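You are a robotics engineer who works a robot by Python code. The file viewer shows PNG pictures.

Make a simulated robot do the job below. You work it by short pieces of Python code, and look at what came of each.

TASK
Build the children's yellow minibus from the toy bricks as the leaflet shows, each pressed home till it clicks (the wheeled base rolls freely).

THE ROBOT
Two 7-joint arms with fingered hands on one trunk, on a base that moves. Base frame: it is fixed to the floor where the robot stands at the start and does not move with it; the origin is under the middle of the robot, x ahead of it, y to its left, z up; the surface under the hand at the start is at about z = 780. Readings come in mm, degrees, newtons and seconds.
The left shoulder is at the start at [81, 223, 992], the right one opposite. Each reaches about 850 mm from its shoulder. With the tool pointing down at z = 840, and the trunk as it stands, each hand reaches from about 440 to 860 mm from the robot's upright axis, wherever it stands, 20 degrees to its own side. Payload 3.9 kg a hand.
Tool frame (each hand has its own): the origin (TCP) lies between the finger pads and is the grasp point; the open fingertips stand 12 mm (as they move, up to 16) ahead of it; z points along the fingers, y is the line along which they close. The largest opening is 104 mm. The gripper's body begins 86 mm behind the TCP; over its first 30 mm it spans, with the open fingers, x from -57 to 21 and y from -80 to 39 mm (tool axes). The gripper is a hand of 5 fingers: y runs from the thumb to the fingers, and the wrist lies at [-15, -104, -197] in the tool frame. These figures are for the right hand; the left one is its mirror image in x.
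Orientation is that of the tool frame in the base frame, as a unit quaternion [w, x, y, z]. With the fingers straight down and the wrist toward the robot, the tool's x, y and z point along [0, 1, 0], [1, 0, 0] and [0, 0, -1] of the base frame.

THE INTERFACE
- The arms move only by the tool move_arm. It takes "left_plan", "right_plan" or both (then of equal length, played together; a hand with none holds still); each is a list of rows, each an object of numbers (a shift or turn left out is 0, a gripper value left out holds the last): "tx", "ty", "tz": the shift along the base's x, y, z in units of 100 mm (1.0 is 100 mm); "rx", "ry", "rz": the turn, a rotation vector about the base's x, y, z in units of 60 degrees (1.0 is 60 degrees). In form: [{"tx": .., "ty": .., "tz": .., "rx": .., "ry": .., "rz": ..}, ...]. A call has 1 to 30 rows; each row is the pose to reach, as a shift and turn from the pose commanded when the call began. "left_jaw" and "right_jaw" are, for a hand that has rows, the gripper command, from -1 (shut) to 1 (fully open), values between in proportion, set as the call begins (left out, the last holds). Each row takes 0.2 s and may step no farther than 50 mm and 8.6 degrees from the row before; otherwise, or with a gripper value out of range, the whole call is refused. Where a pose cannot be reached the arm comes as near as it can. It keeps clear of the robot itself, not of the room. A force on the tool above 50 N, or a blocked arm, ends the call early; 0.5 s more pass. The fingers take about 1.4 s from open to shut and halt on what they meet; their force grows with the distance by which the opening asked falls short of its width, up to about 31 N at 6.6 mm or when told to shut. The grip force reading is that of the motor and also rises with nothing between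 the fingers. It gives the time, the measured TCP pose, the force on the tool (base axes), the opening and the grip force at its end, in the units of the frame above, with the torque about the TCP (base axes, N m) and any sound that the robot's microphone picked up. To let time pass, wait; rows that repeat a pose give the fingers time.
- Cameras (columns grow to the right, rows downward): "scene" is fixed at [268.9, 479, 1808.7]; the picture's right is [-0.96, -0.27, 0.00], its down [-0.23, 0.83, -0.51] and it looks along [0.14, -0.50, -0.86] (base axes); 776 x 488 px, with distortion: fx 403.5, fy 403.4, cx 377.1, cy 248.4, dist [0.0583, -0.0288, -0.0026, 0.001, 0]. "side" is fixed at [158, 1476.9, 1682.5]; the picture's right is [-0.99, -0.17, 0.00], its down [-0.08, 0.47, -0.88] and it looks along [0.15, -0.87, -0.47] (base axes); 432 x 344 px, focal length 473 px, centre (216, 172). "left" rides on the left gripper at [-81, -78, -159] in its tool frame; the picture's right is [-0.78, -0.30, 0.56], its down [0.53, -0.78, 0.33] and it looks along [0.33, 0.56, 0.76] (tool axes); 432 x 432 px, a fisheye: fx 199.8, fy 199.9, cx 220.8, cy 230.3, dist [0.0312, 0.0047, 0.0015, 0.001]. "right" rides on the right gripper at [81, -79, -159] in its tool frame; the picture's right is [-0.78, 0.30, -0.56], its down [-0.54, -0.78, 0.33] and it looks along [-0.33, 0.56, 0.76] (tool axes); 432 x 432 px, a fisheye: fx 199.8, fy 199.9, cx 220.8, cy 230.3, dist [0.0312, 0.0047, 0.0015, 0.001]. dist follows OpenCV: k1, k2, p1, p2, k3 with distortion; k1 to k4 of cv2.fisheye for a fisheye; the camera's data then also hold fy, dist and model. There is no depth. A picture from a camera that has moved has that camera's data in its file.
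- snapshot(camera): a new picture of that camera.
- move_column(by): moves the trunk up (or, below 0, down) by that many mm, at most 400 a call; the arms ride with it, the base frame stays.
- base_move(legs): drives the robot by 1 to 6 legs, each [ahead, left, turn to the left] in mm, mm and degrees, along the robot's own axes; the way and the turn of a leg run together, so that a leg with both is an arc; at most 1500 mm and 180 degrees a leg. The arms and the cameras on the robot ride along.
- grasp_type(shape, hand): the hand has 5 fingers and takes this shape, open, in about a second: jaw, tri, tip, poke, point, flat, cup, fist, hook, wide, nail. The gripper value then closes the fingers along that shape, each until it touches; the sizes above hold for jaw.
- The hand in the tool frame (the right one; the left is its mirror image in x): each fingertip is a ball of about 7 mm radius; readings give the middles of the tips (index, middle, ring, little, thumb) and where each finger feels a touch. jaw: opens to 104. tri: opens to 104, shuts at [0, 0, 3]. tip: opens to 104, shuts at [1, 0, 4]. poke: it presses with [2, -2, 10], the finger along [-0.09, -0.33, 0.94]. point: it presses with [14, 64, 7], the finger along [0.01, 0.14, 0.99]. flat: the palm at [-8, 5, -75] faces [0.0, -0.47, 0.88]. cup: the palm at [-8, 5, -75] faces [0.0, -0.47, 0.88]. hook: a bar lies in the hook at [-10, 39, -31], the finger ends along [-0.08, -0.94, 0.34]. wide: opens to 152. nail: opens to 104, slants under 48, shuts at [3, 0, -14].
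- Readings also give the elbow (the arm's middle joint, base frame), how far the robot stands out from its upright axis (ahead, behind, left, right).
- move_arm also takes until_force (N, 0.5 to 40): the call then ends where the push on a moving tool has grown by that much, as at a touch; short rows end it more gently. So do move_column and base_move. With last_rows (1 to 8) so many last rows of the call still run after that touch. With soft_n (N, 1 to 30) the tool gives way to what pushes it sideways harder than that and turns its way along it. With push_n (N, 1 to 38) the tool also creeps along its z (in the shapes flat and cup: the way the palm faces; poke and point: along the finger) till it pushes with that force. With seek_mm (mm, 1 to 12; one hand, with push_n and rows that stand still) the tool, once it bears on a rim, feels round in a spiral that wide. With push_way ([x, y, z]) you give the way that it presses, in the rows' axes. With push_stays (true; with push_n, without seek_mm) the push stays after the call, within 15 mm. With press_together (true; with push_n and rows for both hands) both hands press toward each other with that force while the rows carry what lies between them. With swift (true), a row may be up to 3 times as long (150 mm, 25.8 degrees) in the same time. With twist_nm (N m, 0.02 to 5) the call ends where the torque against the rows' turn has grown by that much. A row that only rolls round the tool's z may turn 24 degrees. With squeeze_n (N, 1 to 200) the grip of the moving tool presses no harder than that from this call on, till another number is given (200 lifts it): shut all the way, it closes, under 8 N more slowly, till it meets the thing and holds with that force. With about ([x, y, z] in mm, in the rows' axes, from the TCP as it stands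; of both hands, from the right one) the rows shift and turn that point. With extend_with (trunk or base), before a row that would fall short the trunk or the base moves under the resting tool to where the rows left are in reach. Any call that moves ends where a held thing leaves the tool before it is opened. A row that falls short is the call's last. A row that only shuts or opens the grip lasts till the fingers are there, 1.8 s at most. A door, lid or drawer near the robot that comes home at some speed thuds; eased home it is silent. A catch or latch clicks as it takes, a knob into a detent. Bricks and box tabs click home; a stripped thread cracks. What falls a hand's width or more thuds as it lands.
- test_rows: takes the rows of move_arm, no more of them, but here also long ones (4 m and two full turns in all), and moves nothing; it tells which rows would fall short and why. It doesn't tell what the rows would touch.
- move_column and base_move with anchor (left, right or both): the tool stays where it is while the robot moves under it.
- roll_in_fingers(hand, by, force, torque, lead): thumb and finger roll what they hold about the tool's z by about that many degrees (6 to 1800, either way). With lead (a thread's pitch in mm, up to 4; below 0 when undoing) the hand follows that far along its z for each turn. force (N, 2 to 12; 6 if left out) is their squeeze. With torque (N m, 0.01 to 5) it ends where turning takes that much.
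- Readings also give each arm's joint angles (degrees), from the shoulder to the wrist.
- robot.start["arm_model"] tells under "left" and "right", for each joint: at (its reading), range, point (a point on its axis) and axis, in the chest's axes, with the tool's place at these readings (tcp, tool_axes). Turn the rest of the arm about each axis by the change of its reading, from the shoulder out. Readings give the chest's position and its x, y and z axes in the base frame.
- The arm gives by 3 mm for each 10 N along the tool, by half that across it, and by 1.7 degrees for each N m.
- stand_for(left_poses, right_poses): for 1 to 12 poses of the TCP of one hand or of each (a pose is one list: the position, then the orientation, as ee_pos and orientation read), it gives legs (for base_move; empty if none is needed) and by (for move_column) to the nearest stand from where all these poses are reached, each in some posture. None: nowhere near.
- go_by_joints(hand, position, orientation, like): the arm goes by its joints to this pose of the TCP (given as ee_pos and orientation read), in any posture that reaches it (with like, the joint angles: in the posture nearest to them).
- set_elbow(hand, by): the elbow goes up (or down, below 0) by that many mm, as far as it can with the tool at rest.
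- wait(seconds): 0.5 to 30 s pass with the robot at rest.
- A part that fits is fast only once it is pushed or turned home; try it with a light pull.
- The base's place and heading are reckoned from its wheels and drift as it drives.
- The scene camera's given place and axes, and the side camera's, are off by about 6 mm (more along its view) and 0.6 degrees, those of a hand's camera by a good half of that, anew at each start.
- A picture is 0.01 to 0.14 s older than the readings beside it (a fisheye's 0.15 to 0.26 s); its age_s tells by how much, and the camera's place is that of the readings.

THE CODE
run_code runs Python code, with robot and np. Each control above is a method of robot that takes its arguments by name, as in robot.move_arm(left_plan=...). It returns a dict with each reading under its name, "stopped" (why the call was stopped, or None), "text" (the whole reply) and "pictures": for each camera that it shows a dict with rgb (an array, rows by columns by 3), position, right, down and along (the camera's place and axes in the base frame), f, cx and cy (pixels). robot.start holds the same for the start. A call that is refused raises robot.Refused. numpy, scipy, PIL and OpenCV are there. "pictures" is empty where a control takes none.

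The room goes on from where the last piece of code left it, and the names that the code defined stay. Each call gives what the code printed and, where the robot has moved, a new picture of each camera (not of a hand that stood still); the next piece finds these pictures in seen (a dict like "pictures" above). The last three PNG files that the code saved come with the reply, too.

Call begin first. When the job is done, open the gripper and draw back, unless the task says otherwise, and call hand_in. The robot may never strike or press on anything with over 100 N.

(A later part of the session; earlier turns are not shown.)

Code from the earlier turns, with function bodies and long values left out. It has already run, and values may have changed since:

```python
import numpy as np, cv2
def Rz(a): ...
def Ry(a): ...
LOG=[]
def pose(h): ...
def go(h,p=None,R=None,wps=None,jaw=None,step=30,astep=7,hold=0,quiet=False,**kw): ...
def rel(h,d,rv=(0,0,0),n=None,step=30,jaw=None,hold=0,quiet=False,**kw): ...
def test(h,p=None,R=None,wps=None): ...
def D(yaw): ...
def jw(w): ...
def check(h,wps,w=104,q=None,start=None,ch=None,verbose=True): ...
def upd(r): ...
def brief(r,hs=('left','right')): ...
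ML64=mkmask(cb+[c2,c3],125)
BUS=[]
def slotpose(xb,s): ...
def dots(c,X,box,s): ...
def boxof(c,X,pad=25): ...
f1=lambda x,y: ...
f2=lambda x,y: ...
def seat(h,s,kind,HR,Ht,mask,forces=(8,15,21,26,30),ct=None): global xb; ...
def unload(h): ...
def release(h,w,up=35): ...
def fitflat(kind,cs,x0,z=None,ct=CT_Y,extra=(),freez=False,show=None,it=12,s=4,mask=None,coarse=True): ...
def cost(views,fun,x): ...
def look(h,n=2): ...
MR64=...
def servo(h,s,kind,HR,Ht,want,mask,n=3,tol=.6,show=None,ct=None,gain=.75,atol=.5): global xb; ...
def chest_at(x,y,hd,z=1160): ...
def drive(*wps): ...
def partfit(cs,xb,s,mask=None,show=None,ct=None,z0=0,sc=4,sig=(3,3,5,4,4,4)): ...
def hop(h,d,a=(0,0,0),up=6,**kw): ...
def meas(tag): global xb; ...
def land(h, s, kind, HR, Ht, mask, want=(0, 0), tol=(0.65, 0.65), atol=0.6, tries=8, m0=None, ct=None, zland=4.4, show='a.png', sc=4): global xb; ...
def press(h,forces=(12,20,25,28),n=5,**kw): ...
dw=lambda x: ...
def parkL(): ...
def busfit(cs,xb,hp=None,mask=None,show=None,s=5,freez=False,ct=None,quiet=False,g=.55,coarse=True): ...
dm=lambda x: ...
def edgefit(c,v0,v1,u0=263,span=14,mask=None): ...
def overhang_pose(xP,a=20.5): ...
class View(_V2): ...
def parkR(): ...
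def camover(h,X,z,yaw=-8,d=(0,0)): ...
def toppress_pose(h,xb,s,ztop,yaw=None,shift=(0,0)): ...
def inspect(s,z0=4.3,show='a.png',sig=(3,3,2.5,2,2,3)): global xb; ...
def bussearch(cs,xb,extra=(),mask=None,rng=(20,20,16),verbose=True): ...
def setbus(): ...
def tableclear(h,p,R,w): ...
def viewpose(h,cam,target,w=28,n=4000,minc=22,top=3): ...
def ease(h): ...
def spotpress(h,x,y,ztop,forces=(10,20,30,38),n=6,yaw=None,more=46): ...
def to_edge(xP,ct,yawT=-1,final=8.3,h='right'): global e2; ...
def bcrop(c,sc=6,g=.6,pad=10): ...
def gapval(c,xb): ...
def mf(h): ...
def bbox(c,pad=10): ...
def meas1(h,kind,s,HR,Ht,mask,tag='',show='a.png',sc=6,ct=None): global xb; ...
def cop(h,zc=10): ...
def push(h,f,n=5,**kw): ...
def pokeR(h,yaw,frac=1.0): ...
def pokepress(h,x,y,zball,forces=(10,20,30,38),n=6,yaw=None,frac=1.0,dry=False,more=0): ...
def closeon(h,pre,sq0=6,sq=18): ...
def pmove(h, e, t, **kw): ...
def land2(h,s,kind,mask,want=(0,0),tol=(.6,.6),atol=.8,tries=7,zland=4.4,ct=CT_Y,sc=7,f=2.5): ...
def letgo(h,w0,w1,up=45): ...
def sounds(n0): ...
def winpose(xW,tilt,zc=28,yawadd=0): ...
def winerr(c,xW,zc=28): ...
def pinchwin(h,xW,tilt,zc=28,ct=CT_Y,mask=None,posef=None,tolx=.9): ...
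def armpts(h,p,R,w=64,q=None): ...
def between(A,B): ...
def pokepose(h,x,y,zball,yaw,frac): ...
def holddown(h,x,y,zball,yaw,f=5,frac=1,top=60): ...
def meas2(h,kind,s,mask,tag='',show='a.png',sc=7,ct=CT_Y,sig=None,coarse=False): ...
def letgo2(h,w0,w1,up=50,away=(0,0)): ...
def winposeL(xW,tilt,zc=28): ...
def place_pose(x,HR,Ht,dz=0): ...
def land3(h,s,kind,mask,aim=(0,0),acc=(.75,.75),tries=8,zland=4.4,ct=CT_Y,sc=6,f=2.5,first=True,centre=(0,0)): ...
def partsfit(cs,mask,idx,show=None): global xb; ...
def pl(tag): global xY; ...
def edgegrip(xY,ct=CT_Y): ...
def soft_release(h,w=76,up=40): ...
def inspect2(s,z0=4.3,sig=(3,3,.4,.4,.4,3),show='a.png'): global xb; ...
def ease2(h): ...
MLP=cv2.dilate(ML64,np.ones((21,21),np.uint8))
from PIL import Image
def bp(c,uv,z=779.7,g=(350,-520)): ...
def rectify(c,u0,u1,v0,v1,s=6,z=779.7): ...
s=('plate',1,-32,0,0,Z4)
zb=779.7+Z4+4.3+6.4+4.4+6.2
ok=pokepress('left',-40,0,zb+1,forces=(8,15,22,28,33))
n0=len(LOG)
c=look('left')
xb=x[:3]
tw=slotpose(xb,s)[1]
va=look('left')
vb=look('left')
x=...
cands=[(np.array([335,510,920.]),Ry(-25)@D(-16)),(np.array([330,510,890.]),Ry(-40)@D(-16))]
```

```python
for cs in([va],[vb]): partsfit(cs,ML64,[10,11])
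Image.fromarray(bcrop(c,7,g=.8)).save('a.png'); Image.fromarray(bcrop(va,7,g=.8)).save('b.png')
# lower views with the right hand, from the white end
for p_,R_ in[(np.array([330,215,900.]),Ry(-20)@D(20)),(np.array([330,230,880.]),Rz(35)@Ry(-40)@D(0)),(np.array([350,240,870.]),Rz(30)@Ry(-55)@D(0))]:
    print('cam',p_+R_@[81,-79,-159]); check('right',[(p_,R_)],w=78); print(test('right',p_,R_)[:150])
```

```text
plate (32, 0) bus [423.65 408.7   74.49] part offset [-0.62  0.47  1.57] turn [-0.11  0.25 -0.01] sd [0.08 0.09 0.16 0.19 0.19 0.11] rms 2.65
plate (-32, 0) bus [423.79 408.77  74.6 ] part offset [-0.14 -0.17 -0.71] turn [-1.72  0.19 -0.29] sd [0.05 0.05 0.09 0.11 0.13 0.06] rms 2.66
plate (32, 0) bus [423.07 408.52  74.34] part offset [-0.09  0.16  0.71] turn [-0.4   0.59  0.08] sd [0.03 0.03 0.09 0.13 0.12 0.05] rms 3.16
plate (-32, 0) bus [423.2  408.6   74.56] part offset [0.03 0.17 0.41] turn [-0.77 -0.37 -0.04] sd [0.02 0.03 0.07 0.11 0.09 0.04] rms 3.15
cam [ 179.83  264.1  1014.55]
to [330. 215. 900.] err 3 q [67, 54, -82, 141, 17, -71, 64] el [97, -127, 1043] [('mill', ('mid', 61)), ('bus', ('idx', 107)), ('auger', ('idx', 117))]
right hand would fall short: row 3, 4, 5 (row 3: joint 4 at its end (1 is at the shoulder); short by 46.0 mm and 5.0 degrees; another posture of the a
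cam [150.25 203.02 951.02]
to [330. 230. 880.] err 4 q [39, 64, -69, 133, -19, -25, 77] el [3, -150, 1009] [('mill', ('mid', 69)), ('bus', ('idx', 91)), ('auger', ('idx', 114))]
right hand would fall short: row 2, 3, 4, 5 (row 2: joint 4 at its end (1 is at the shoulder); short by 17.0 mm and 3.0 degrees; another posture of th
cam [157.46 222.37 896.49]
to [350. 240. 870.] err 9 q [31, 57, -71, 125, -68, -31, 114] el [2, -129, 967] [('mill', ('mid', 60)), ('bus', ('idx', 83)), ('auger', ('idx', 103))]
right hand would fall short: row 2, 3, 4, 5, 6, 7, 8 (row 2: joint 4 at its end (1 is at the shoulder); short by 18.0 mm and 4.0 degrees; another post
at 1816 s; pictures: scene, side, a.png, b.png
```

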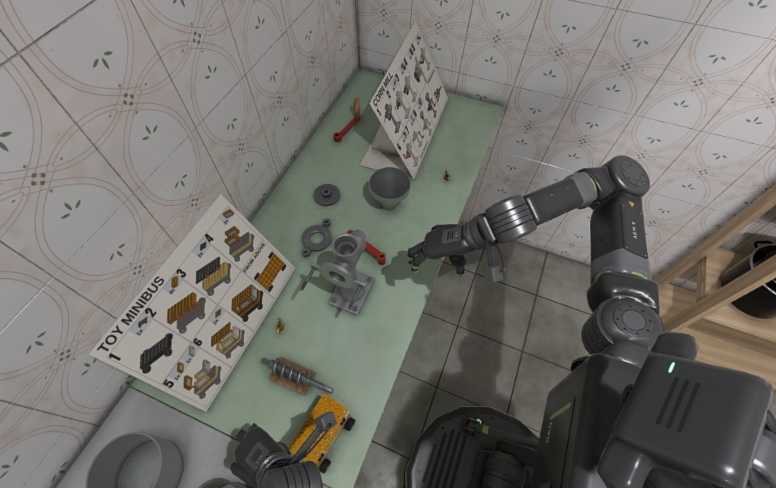

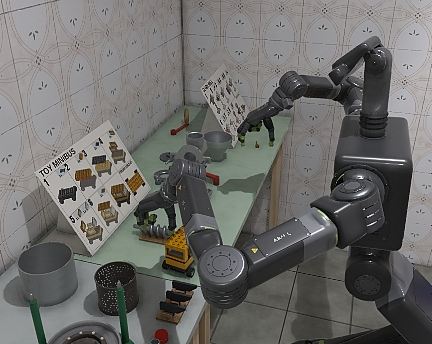

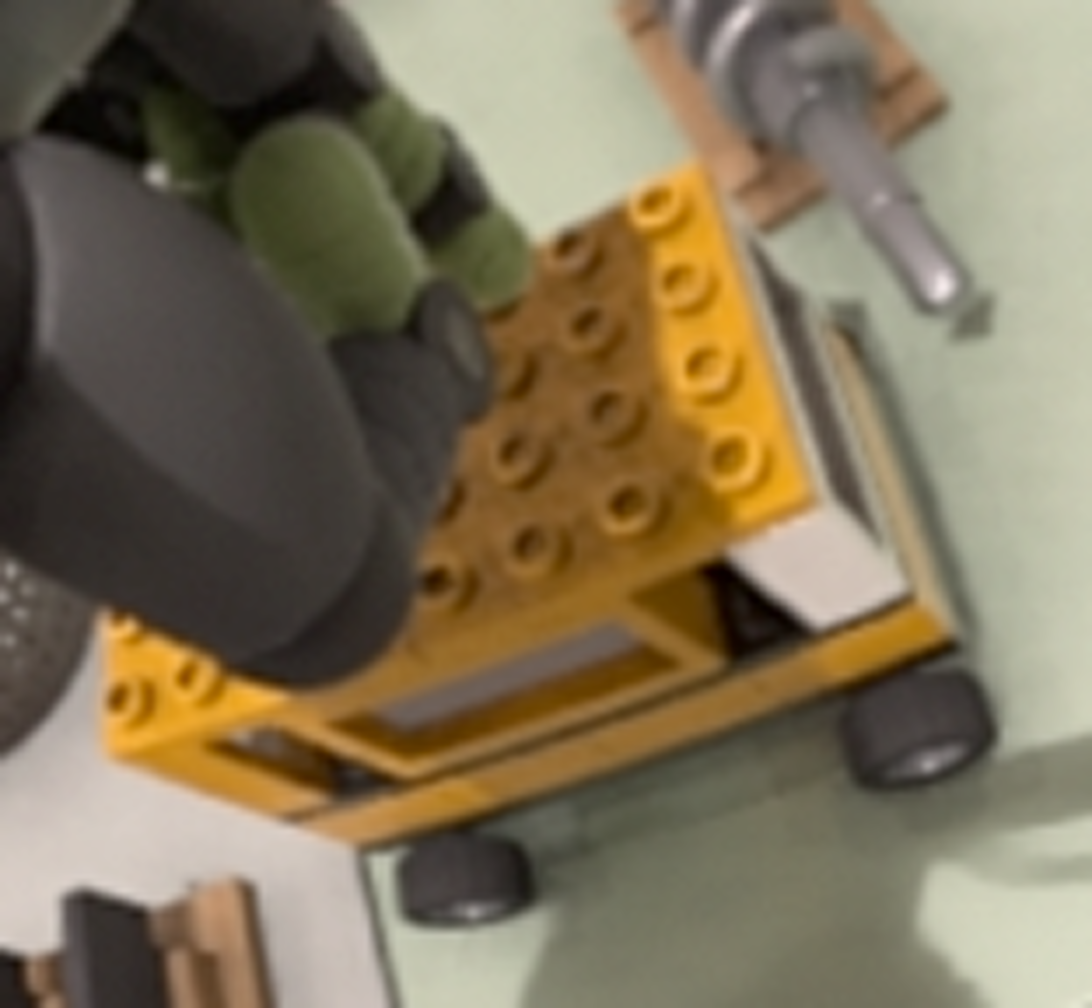

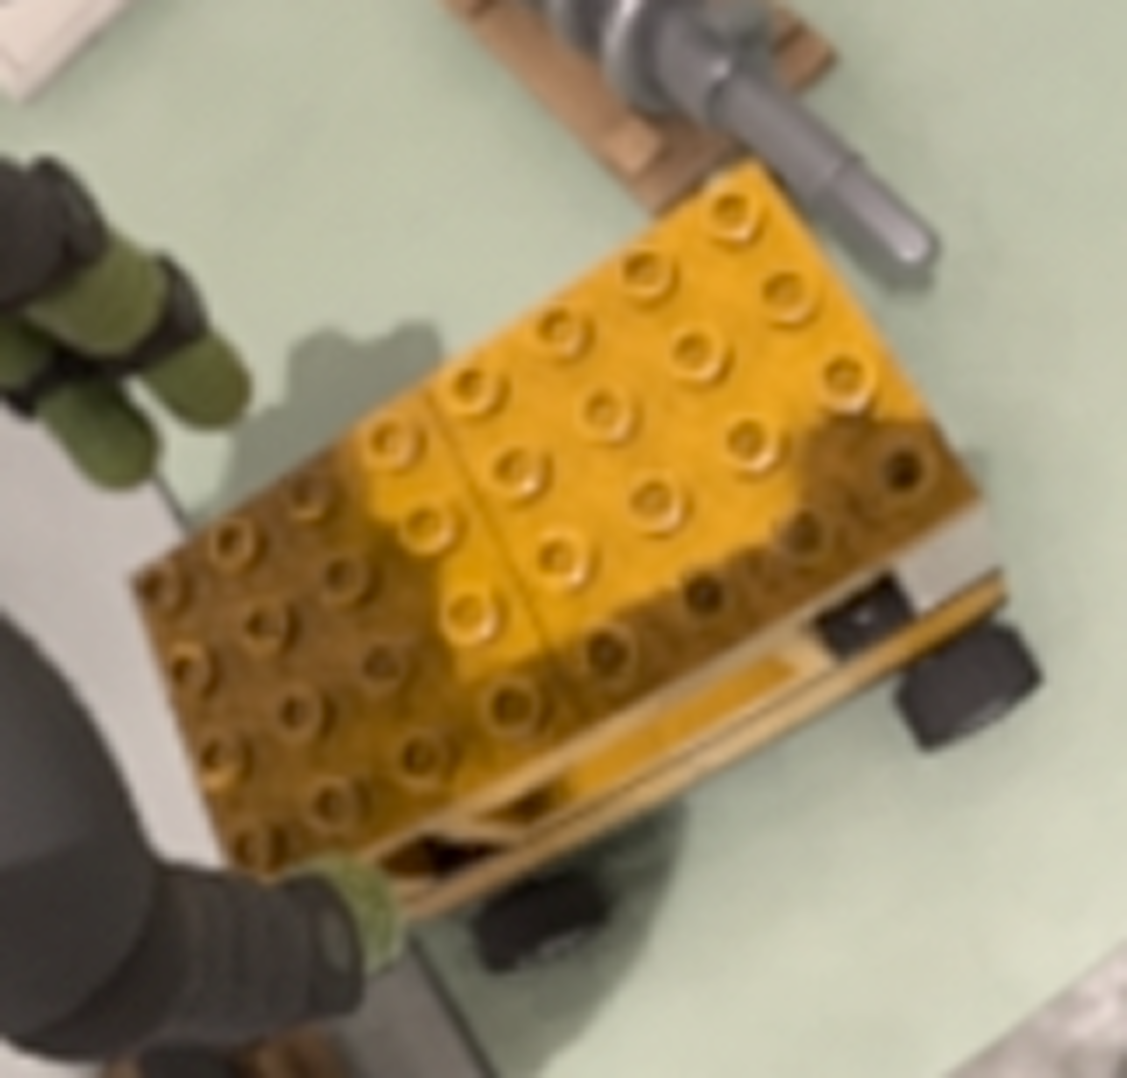

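```python
lf=vb
Image.fromarray(lf['rgb'][0:205,110:360]).rotate(-38,Image.BICUBIC,expand=True).resize((1500,1450),Image.LANCZOS).crop((100,300,1450,1150)).save('a.png')
go('left',wps=[((420,500,1010),D(-20)),((315,560,1080),D(-25))],step=22,jaw=1)
wps=[((300,170,975),D(0)),((320,225,925),D(0))]
t=test('right',wps=wps); print(t[:80]); check('right',wps,w=78)
if 'every row' in t:
    go('right',wps=wps,step=18); fr=look('right'); Image.fromarray(bcrop(fr,9,g=.8)).save('b.png')
    xb=busfit([fr],xb,mask=MR64); partsfit([fr],MR64,[8,10,11])
```

```text
L [ 315.2  560.9 1079.6] yaw -25.2 tilt 0.3 F [-0.2, 0.1, -0.2] T [0.03, 0.01, 0.04] w 98.3 gf 0.2 q [87, 71, -46, 136, 88, -92, 46] el [159, 874, 1137] 
every row is in reach
right fingertips at the last pose, as now bent (base frame
to [300. 170. 975.] err 0 q [86, 54, -72, 139, 60, -91, 74] el [114, -131, 1114] [('mill', ('mid', 69)), ('bus', ('idx', 187)), ('auger', ('idx', 204))]
to [320. 225. 925.] err 0 q [81, 42, -79, 134, 48, -93, 81] el [165, -86, 1083] [('mill', ('mid', 66)), ('bus', ('idx', 115)), ('auger', ('idx', 130))]
R [323.  228.7 926.2] yaw -0.5 tilt 0.1 F [0.5, -0.4, -0.3] T [0.05, -0.01, 0.02] w 79.6 gf 0.0 q [82, 41, -80, 134, 48, -94, 82] el [170, -86, 1081] 
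bus [425.11 407.78  74.44] sd [0.03 0.03 0.03] rms 2.38
win (-56, 0) bus [425.09 407.78  74.41] part offset [ 0.51 -0.84 -0.06] turn [-0.73 -1.27 -0.36] sd [0.18 0.21 0.4  0.32 0.39 0.19] rms 2.38
plate (32, 0) bus [425.09 407.7   74.44] part offset [-0.37  0.39  0.73] turn [-0.63  0.12 -0.22] sd [0.1  0.09 0.12 0.16 0.15 0.14] rms 2.36
plate (-32, 0) bus [425.17 407.83  74.49] part offset [ 0.17 -0.43 -0.59] turn [-1.13  0.06 -0.37] sd [0.09 0.09 0.12 0.14 0.16 0.11] rms 2.35
at 1823 s; pictures: scene, right, left, side, a.png, b.png
```

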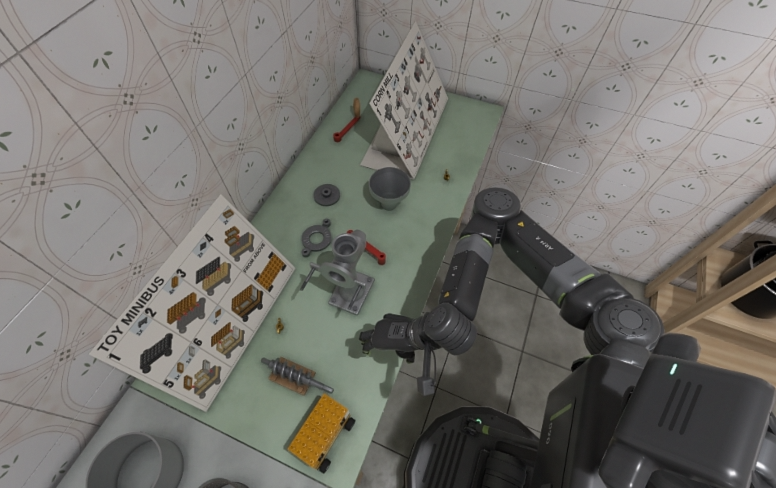

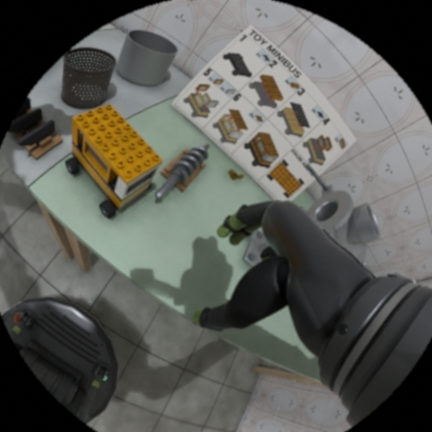

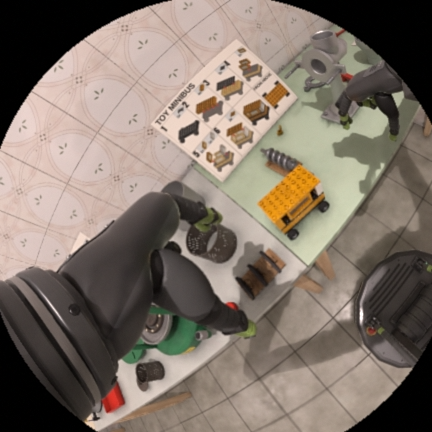

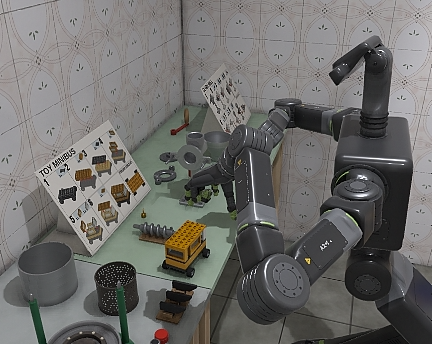

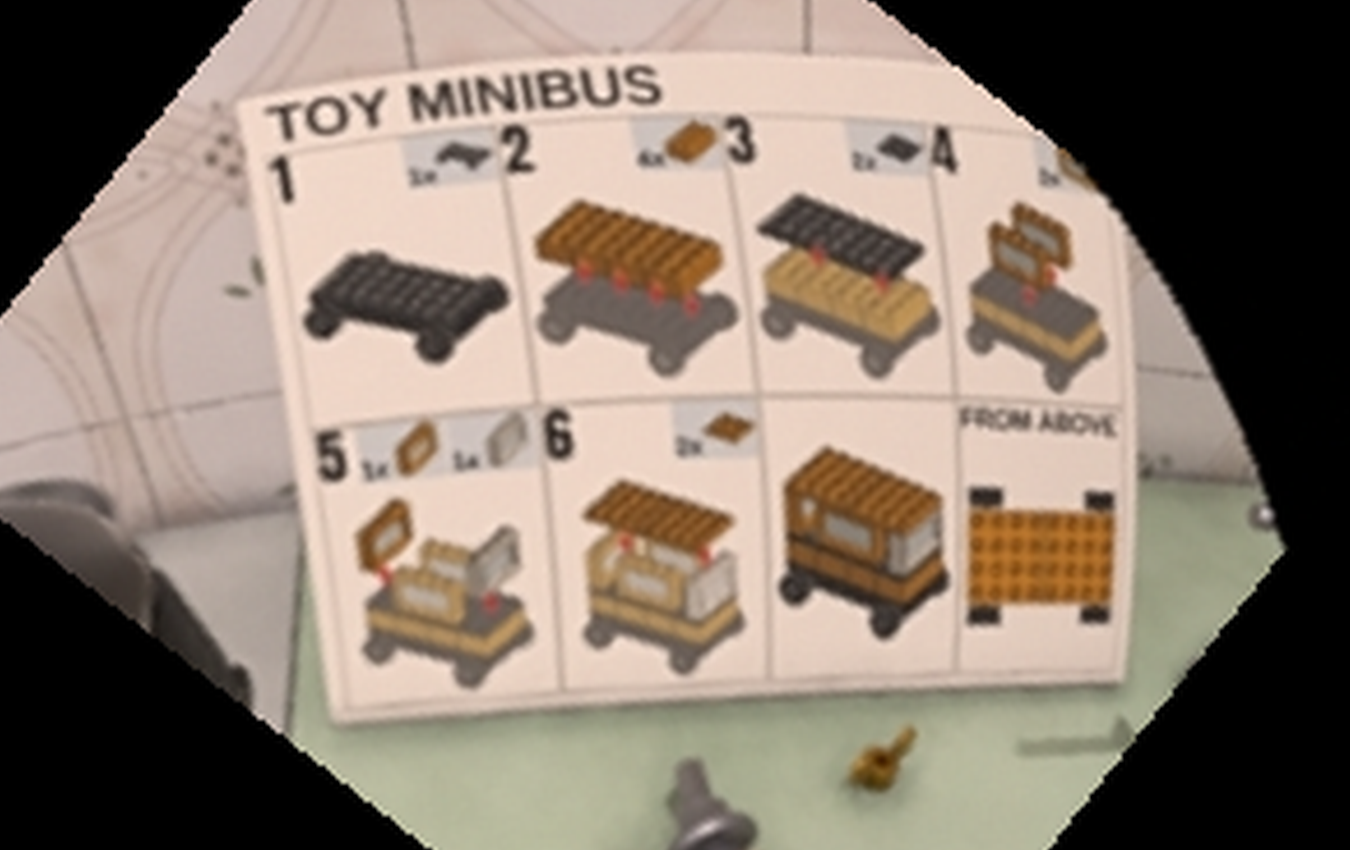

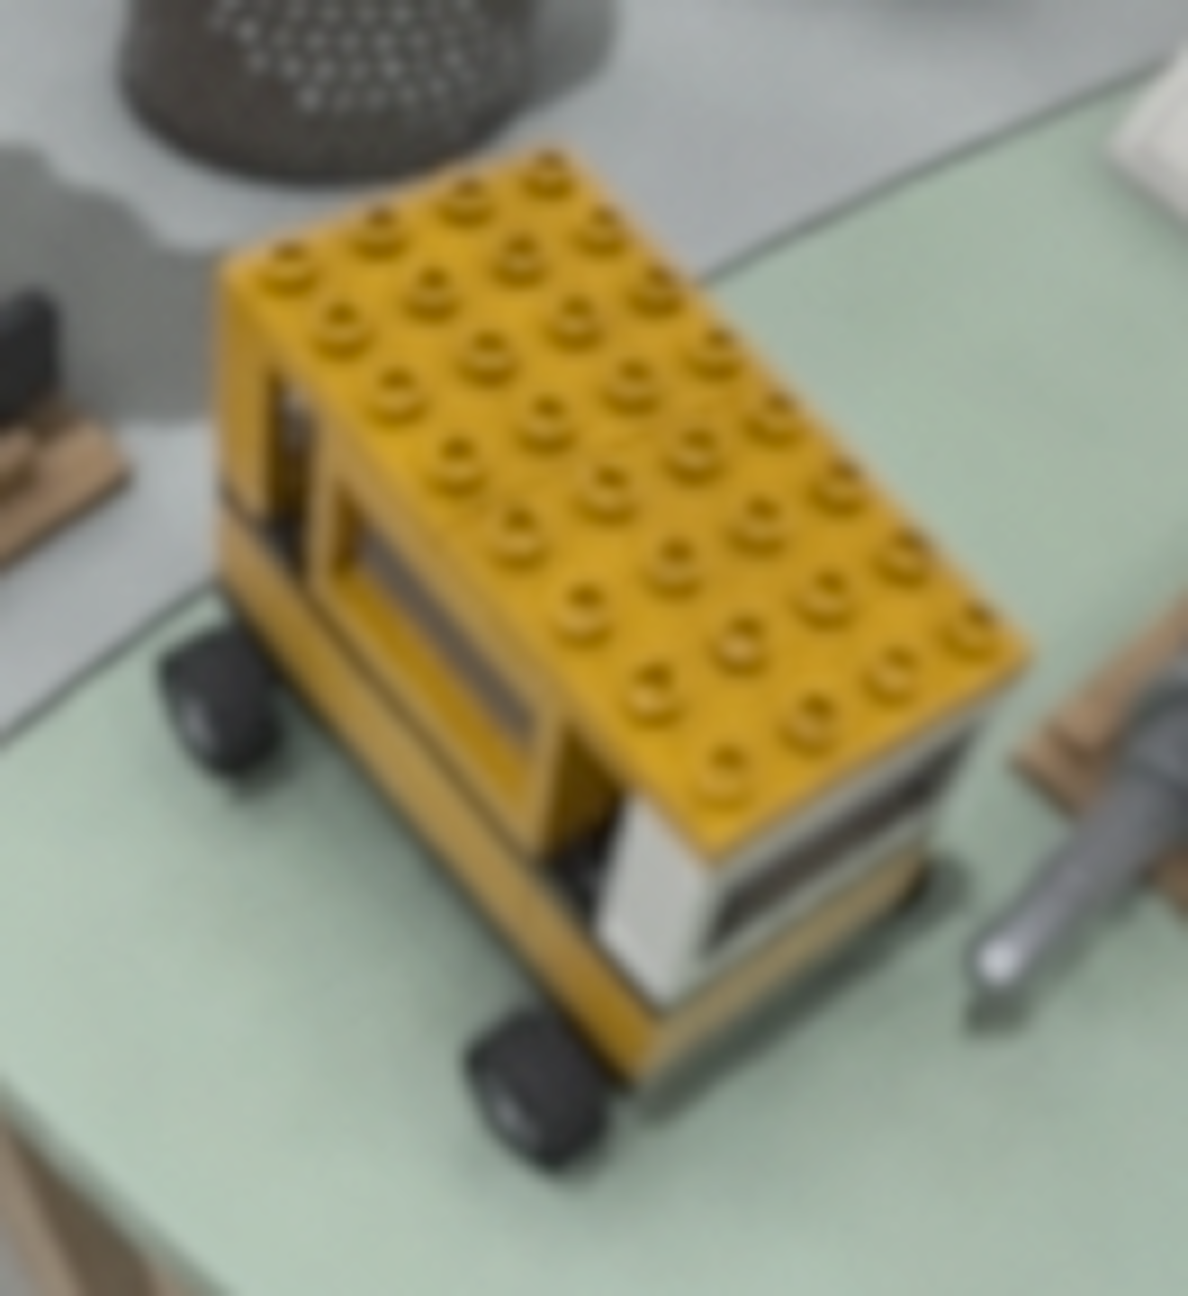

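```python
go('right',wps=[((290,160,990),D(3)),((262,50,1040),D(5))],step=22,jaw=1)
r=upd(robot.wait(seconds=2)); sounds(0)
sc=robot.snapshot(camera='scene')['pictures']['scene']['rgb']; s0=robot.start['pictures']['scene']['rgb']
Image.fromarray(np.hstack([s0[40:488,70:530],sc[40:488,70:530]])).resize((1840,896),Image.LANCZOS).save('a.png')
sd=robot.snapshot(camera='side')['pictures']['side']['rgb']; sd0=robot.start['pictures']['side']['rgb']
Image.fromarray(np.hstack([sd0[60:344,0:300],sd[60:344,0:300]])).resize((1800,852),Image.LANCZOS).save('b.png')
brief(r)
```

```text
R [ 262.7   48.2 1037.8] yaw 5.1 tilt 0.2 F [0.0, -0.6, 0.0] T [-0.01, 0.02, -0.01] w 97.2 gf 0.1 q [88, 84, -60, 137, 83, -79, 43] el [-43, -182, 1142] 
sounds: [(182.9, 'heard: click'), (234.1, 'heard: click'), (291.3, 'heard: click'), (468.7, 'heard: click'), (716.8, 'heard: click'), (969.6, 'heard: pop'), (1004.9, 'heard: click'), (1104.2, 'heard: click'), (1201.5, 'heard: click'), (1315.7, 'heard: click'), (1467.7, 'heard: click'), (1597.8, 'heard: click'), (1788.2, 'heard: click')]
L [ 316.5  560.7 1078.9] yaw -25.2 tilt 0.3 F [0.19, -0.04, 0.07] T [0.0, -0.03, 0.01] w 98.3 gf 0.0 q [87, 71, -47, 136, 88, -92, 46] el [156, 878, 1137] 
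R [ 262.7   48.2 1037.8] yaw 5.1 tilt 0.2 F [-0.21, 0.02, -0.05] T [-0.02, -0.01, -0.02] w 97.2 gf 0.0 q [88, 84, -60, 137, 83, -79, 43] el [-43, -182, 1142]
at 1830 s; pictures: scene, right, side, a.png, b.png
```

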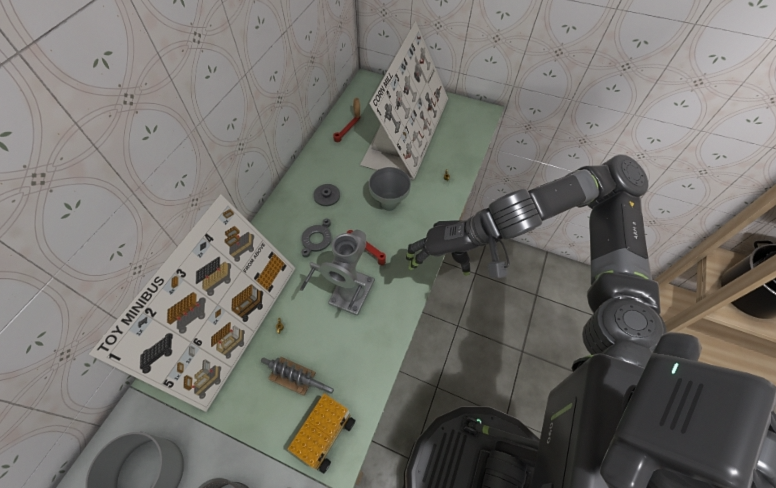

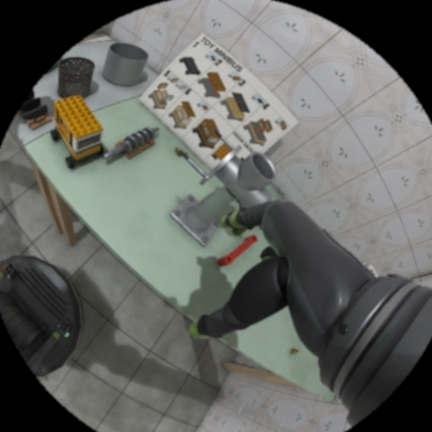

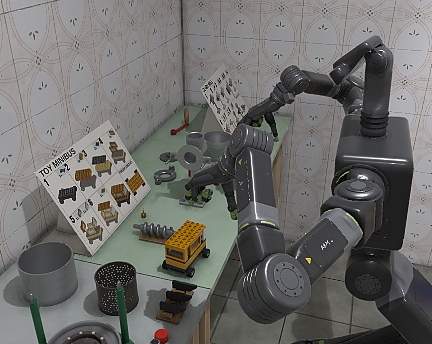

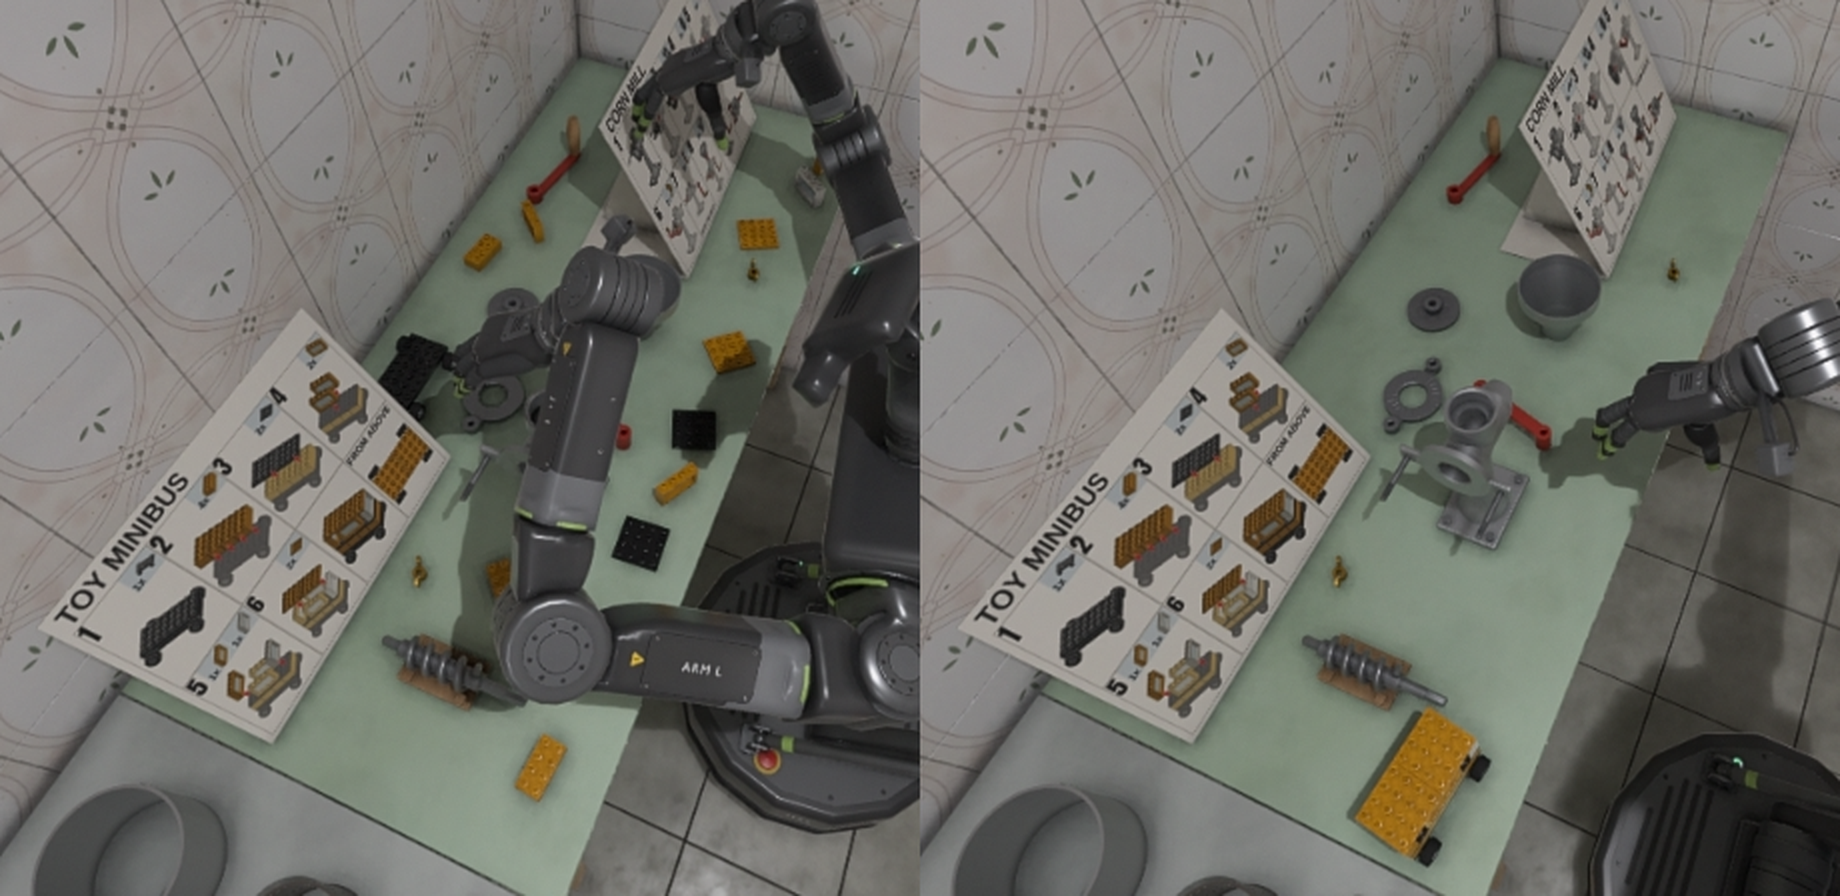

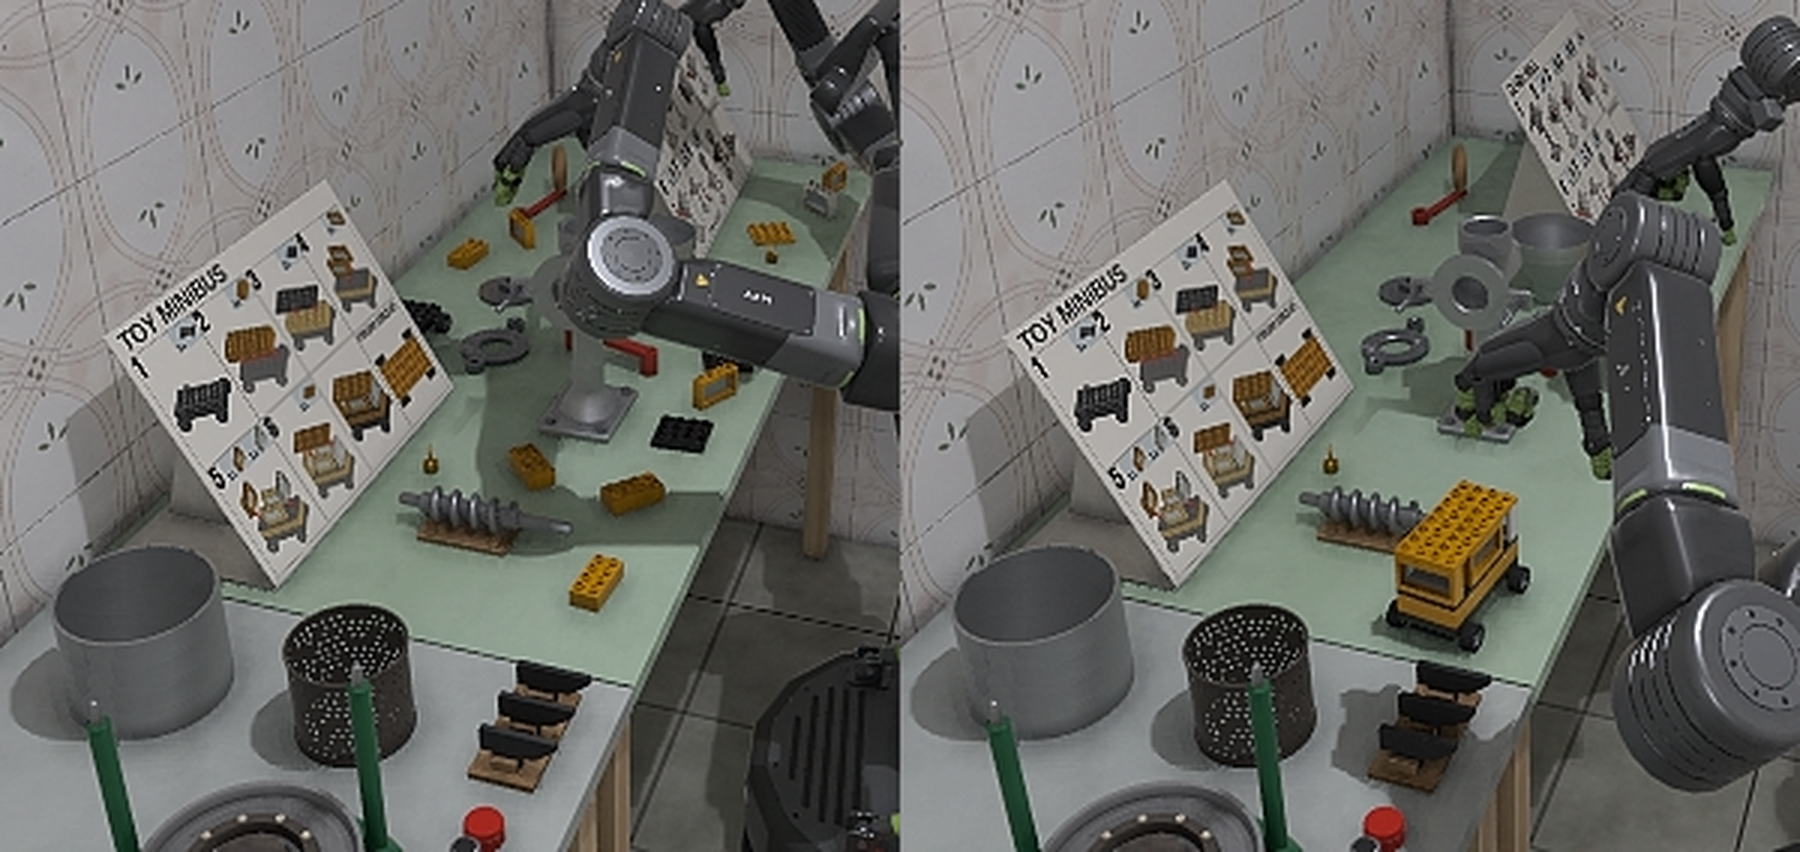

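```python
ims=[]
for i in range(6):
    robot.wait(seconds=.5); ims.append(robot.snapshot(camera='side')['pictures']['side']['rgb'].astype(float))
m=np.mean(ims,0)[212:286,152:220]; m=(255*(m/255)**.6).astype(np.uint8)
Image.fromarray(m).resize((68*14,74*14),Image.BICUBIC).save('a.png')
fl=look('left'); xl=busfit([fl],xb,mask=ML64,show='b.png',s=10)
for l in LOG:
    tx_=l if isinstance(l,str) else str(l)
    if 'heard' in tx_: print([z for z in tx_.replace('\\n','\n').split('\n') if 'heard' in z or 'time_s' in z][:3])
```

```text
_s\': 1201.5, \'left_ee_pos\': [287.6, 696.0, 1114.2], \'left_orientation\': [0.001, 0.823, 0.569, -0.001], \'left_force\': [0.5, 0.6, -0.4], \'left_mean force\': [0.14, -0.22, 0.12], \'left_ft_torque\': [0.0, 0.0, 0.02], \'left_grip_width\': 59.1, \'left_gripper_force\': 0.1, \'left_shape\': \'tri\', \'left_fingertips\': [[-9.2, 36.9, 4.6], [8.1, 36.4, 3.8], [24.9, -7.8, -54.9], [37.2, -7.1, -61.5], [-0.3, -37.4, 2.6]], \'left_joint angles\': [49.3, 121.7, -28.3, 134.8, 112.0, -54.6, 15.2], \'left_elbow\': [-63.7, 894.9, 1297.4], \'right_ee_pos\': [401.7, 414.6, 868.5], \'right_orientation\': [0.14, 0.141, 0.98, -0.018], \'right_force\': [-0.3, 0.4, 14.2], \'right_mean force\': [-0.2, -0.13, 10.94], \'right_ft_torque\': [-0.08, 0.0, -0.08], \'right_grip_width\': 55.7, \'right_gripper_force\': 20.2, \'right_shape\': \'tip\', \'right_fingertips\': [[-0.8, 33.8, 4.0], [-8.7, -2.4, -59.4], [-25.1, -4.4, -65.1], [-37.0, -6.1, -70.2], [-1.5, -37.6, 3.7]], \'right_touch\': [[-1.1, 30.2, 4.5], None, None, None, [-1.1, -32.8, 3.5]], \'right_joint angles\': [78.7, 16.6, -94.1, 98.2, 57.2, -47.4, 4.0], \'right_elbow\': [237.0, 38.8, 1095.7], "right joints allow a turn about the tool\'s z of": [110.0, -150.0], \'trunk travel left (down, up)\': [-288.0, 104.0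], \'robot x, y, heading\': [-50.2, 377.7, -8.0], \'stands out\': [485.0, 375.0, 587.0, 353.0], \'chest position\': [-69.9, 384.6, 1174.3], \'chest axes\': [[0.9894, -0.14, -0.0378], [0.14, 0.9901, -0.0015], [0.0376, -0.0038, 0.9993]], \'heard\': \'click\'}']
['{\'stopped\': None, \'text\': "time_s: 1315.7', 'heard: click", \'time_s\': 1315.7, \'left_ee_pos\': [435.6, 454.7, 845.2], \'left_orientation\': [0.173, 0.97, 0.17, -0.014], \'left_force\': [0.5, 1.0, 5.9], \'left_mean force\': [0.57, 0.55, 5.31], \'left_still pressing with\': 6, \'left_ft_torque\': [-0.05, 0.01, 0.03], \'left_grip_width\': 0.0, \'left_gripper_force\': 0.0, \'left_shape\': \'poke\', \'left_fingertips\': [[-1.6, 2.9, 4.5], [8.7, -4.4, -47.2], [25.6, -6.9, -56.7], [38.2, -7.8, -62.3], [-6.9, -2.2, -40.9]], \'left_touch\': [[-3.2, 4.4, 7.7], None, None, None, None], \'left_joint angles\': [43.2, 46.9, -44.8, 98.9, 92.2, -50.4, -35.2], \'left_elbow\': [179.1, 813.1, 967.5], \'right_ee_pos\': [410.3, 349.5, 866.4], \'right_orientation\': [0.043, 0.8, 0.596, -0.055], \'right_force\': [-1.4, -0.1, 14.0], \'right_mean force\': [-1.71, -0.12, 10.43], \'right_ft_torque\': [0.04, 0.12, -0.03], \'right_grip_width\': 55.4, \'right_gripper_force\': 19.6, \'right_shape\': \'tip\', \'right_fingertips\': [[-0.4, 32.7, 2.9], [-8.5, -2.6, -57.5], [-24.6, -4.2, -64.8], [-37.4, -5.7, -69.9], [-0.7, -39.0, 3.4]], \'right_touch\': [[-1.5, 29.1, 3.0], None, None, None, [-0.3, -34.5, 2.6]], \'right_joint angles\': [92.9, 7.6, -102.0, 97.7, 52.3, -92.6, 100.3], \'right_elbow\': [259.2, 97.3, 1129.2], "right joints allow a turn about the tool\'s z of": [100.0, -190.0], \'trunk travel left (down, up)\': [-255.0, 137.0], \'robot x, y, heading\': [-62.7, 386.0, -6.9], \'stands out\': [548.0, 392.0, 534.0, 302.0], \'chest position\':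 [-74.3, 390.5, 1139.2], \'chest axes\': [[0.9903, -0.1217, -0.0675], [0.1219, 0.9925, -0.0012], [0.0672, -0.007, 0.9977]], \'heard\': \'click\'}']
['{\'stopped\': None, \'text\': "time_s: 1467.7', 'heard: click", \'time_s\': 1467.7, \'left_ee_pos\': [439.3, 459.2, 867.1], \'left_orientation\': [-0.005, 0.798, 0.602, 0.007], \'left_force\': [-2.1, 1.1, 14.5], \'left_mean force\': [-1.54, 0.8, 12.34], \'left_ft_torque\': [0.02, 0.02, 0.01], \'left_grip_width\': 53.3, \'left_gripper_force\': 20.1, \'left_shape\': \'tip\', \'left_fingertips\': [[-0.1, 35.1, 4.3], [9.2, -2.5, -59.2], [25.6, -3.9, -65.9], [36.6, -5.7, -70.9], [-0.4, -37.3, 2.6]], \'left_touch\': [[-0.1, 31.2, 4.1], None, None, None, [0.2, -33.0, 3.8]], \'left_joint angles\': [68.8, 48.5, -74.2, 119.7, 41.1, -77.7, 62.3], \'left_elbow\': [255.2, 787.3, 1045.7], \'right_ee_pos\': [398.5, 348.2, 891.8], \'right_orientation\': [0.033, 0.43, 0.885, 0.174], \'right_force\': [-1.2, -0.1, 0.1], \'right_mean force\': [0.04, -0.04, 0.43], \'right_ft_torque\': [-0.04, -0.03, 0.02], \'right_grip_width\': 0.0, \'right_gripper_force\': 0.0, \'right_shape\': \'poke\', \'right_fingertips\': [[1.9, 1.1, 2.9], [-8.5, -2.4, -47.0], [-24.9, -6.9, -54.6], [-37.0, -8.6, -61.4], [5.9, -2.9, -41.2]], \'right_joint angles\': [84.2, 34.8, -98.0, 117.1, 30.4, -39.4, 64.5], \'right_elbow\': [192.7, -59.9, 1087.8], "left joints allow a turn about the tool\'s z of": [220.0, -110.0], \'trunk travel left (down, up)\': [-255.0, 136.0], \'robot x, y, heading\': [-52.6, 372.7, -8.5], \'stands out\': [527.0, 392.0, 526.0, 459.0], \'chest position\': [-61.8, 374.2, 1140.7], \'chest axes\': [[0.9872, -0.1442, -0.0678], [0.1445, 0.9895, -0.0001], [0.0671, -0.0097, 0.9977]], \'heard\': \'click\'}']
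['{\'stopped\': None, \'text\': "time_s: 1597.8', 'heard: click", \'time_s\': 1597.8, \'left_ee_pos\': [435.8, 449.2, 891.1], \'left_orientation\': [0.175, 0.785, 0.59, 0.074], \'left_force\': [7.2, -2.6, 28.8], \'left_mean force\': [5.42, -1.65, 25.45], \'left_ft_torque\': [-0.08, 0.05, 0.04], \'left_grip_width\': 0.0, \'left_gripper_force\': 0.0, \'left_shape\': \'poke\', \'left_fingertips\': [[-3.2, -3.3, 2.0], [7.6, -3.8, -46.8], [25.6, -6.6, -55.3], [36.8, -8.0, -61.7], [-6.2, -3.5, -40.7]], \'left_touch\': [[-3.2, -5.2, 4.0], None, None, None, None], \'left_joint angles\': [58.8, 52.3, -72.2, 130.2, 14.1, -68.4, 75.4], \'left_elbow\': [219.2, 823.9, 1014.5], \'right_ee_pos\': [268.2, 60.0, 1020.8], \'right_orientation\': [-0.004, 0.676, 0.737, -0.001], \'right_force\': [0.0, -0.1, -0.2], \'right_mean force\': [0.19, -0.12, -0.21], \'right_ft_torque\': [-0.01, 0.02, 0.01], \'right_grip_width\': 77.6, \'right_gripper_force\': 0.0, \'right_shape\': \'tri\', \'right_fingertips\': [[8.7, 46.5, 4.4], [-9.0, 45.9, 3.4], [-25.1, -6.8, -55.6], [-35.6, -7.8, -62.0], [0.4, -46.7, 2.7]], \'right_joint angles\': [94.0, 83.8, -69.6, 137.7, 80.7, -76.2, 43.2], \'right_elbow\': [-43.6, -172.0, 1145.3], "left joints allow a turn about the tool\'s z of": [50.0, -50.0], \'trunk travel left (down, up)\': [-254.0, 137.0], \'robot x, y, heading\': [-51.3, 386.5, -7.7], \'stands out\': [507.0, 393.0, 540.0, 617.0], \'chest position\': [-62.0, 384.3, 1139.1], \'chest axes\': [[0.9885, -0.135, -0.0684], [0.1354, 0.9908, 0.0015], [0.0676, -0.0107, 0.9977]], \'heard\': \'click\'}']
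['{\'stopped\': None, \'text\': "time_s: 1788.2', 'heard: click", \'time_s\': 1788.2, \'left_ee_pos\': [411.6, 372.3, 892.9], \'left_orientation\': [0.173, 0.781, 0.596, 0.071], \'left_force\': [-0.7, 0.6, 26.6], \'left_mean force\': [-1.43, 0.6, 25.46], \'left_ft_torque\': [-0.06, 0.03, -0.01], \'left_grip_width\': 0.0, \'left_gripper_force\': 0.1, \'left_shape\': \'poke\', \'left_fingertips\': [[-1.0, 0.4, 2.9], [8.6, -4.5, -47.5], [24.6, -7.1, -55.5], [37.5, -9.3, -62.2], [-6.2, -3.3, -40.8]], \'left_touch\': [[-2.5, -1.3, 6.3], None, None, None, None], \'left_joint angles\': [62.0, 38.6, -76.3, 127.6, 11.3, -79.3, 78.7], \'left_elbow\': [247.2, 749.2, 996.1], \'right_ee_pos\': [262.1, 45.9, 1020.5], \'right_orientation\': [0.005, 0.674, 0.739, 0.001], \'right_force\': [0.5, -0.2, -0.5], \'right_mean force\': [-0.13, -0.14, 0.16], \'right_ft_torque\': [0.01, -0.01, 0.02], \'right_grip_width\': 79.6, \'right_gripper_force\': 0.1, \'right_shape\': \'tri\', \'right_fingertips\': [[9.2, 44.4, 3.5], [-7.3, 46.4, 3.0], [-24.5, -6.6, -55.1], [-35.9, -8.0, -62.1], [0.0, -46.9, 3.3]], \'right_joint angles\': [88.3, 84.3, -63.8, 138.2, 79.7, -76.6, 43.1], \'right_elbow\': [-46.8, -184.2, 1137.9], "left joints allow a turn about the tool\'s z of": [70.0, -40.0], \'trunk travel left (down, up)\': [-253.0, 138.0], \'robot x, y, heading\': [-63.2, 373.3, -7.2], \'stands out\': [502.0, 394.0, 480.0, 617.0], \'chest position\': [-72.6, 370.3, 1138.0], \'chest axes\': [[0.9902, -0.1222, -0.0673], [0.1225, 0.9925, 0.0013], [0.0666, -0.0095, 0.9977]], \'heard\': \'click\'}']
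at 1839 s; pictures: scene, side, a.png, b.png
```

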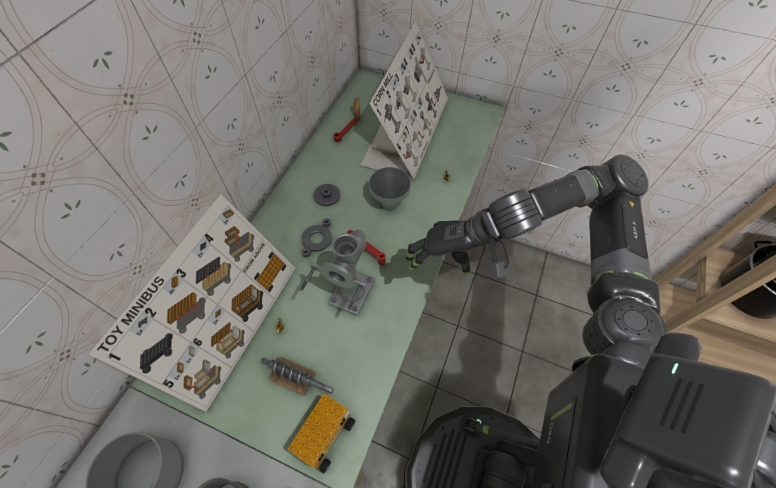

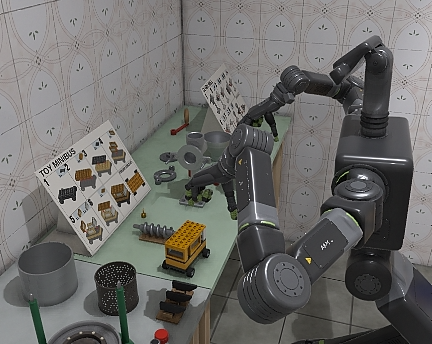

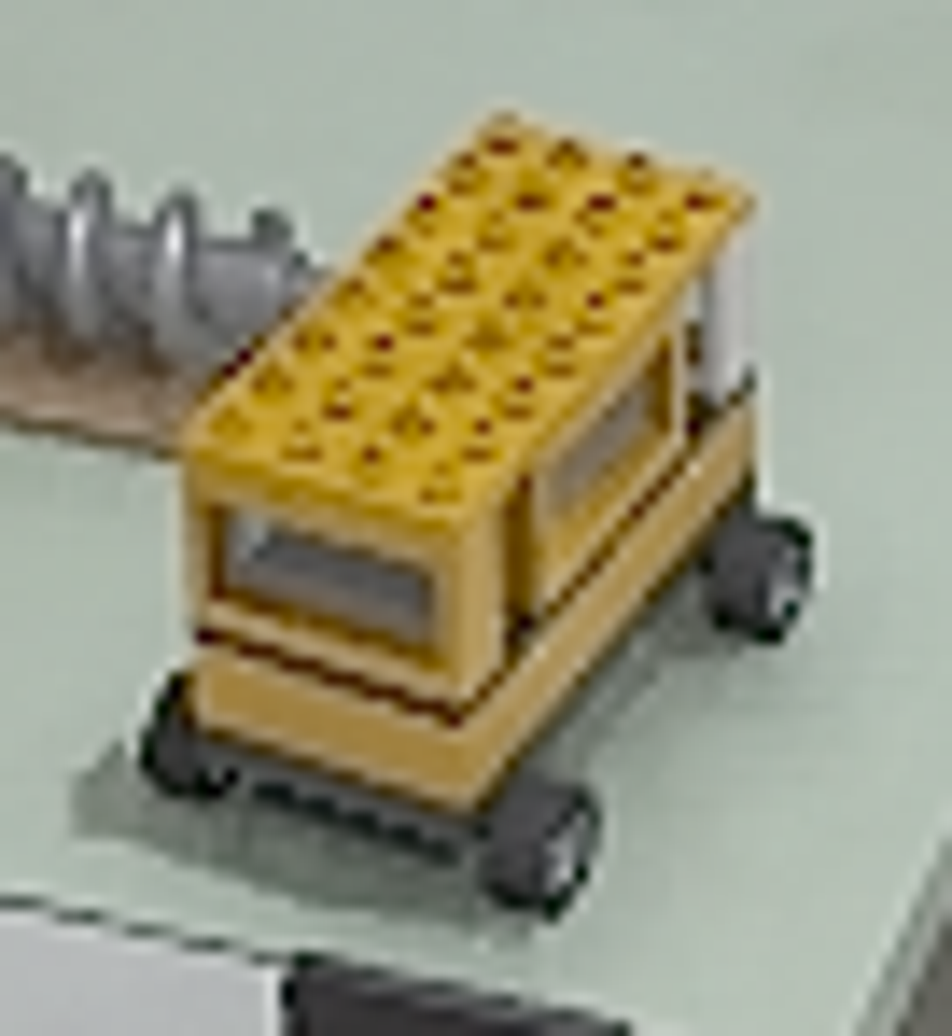

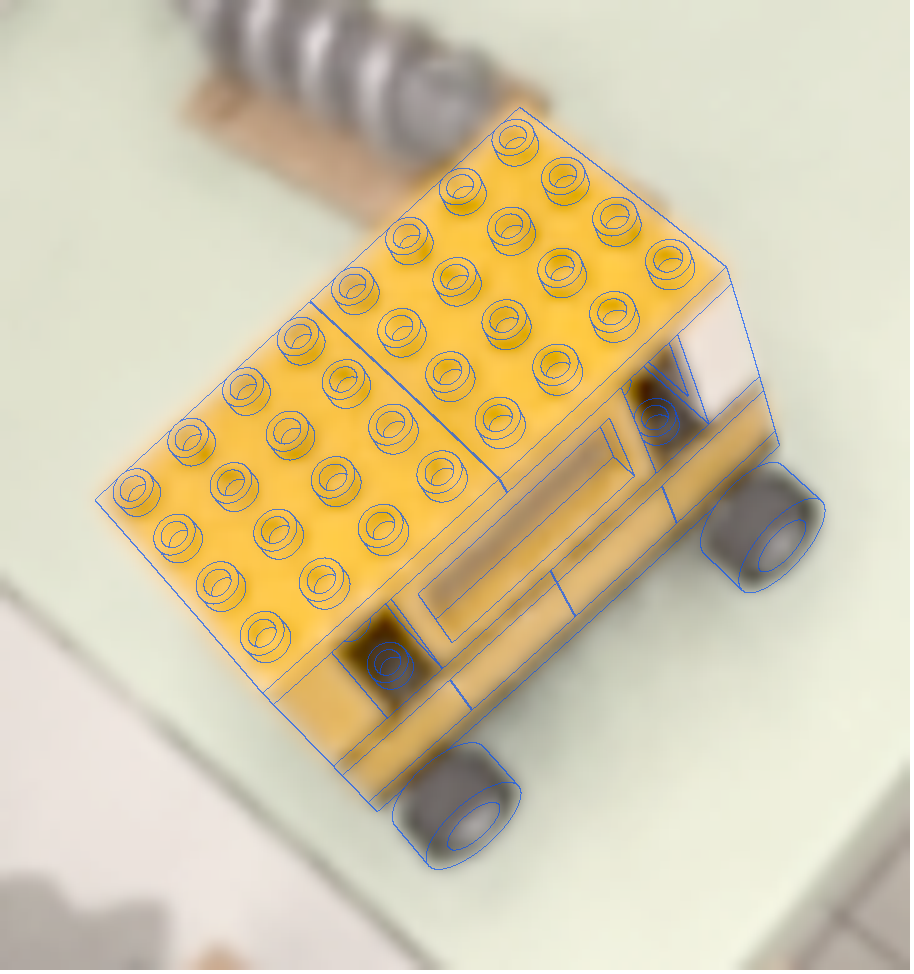

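Request:
hand_in()

```text
Handed in.
```

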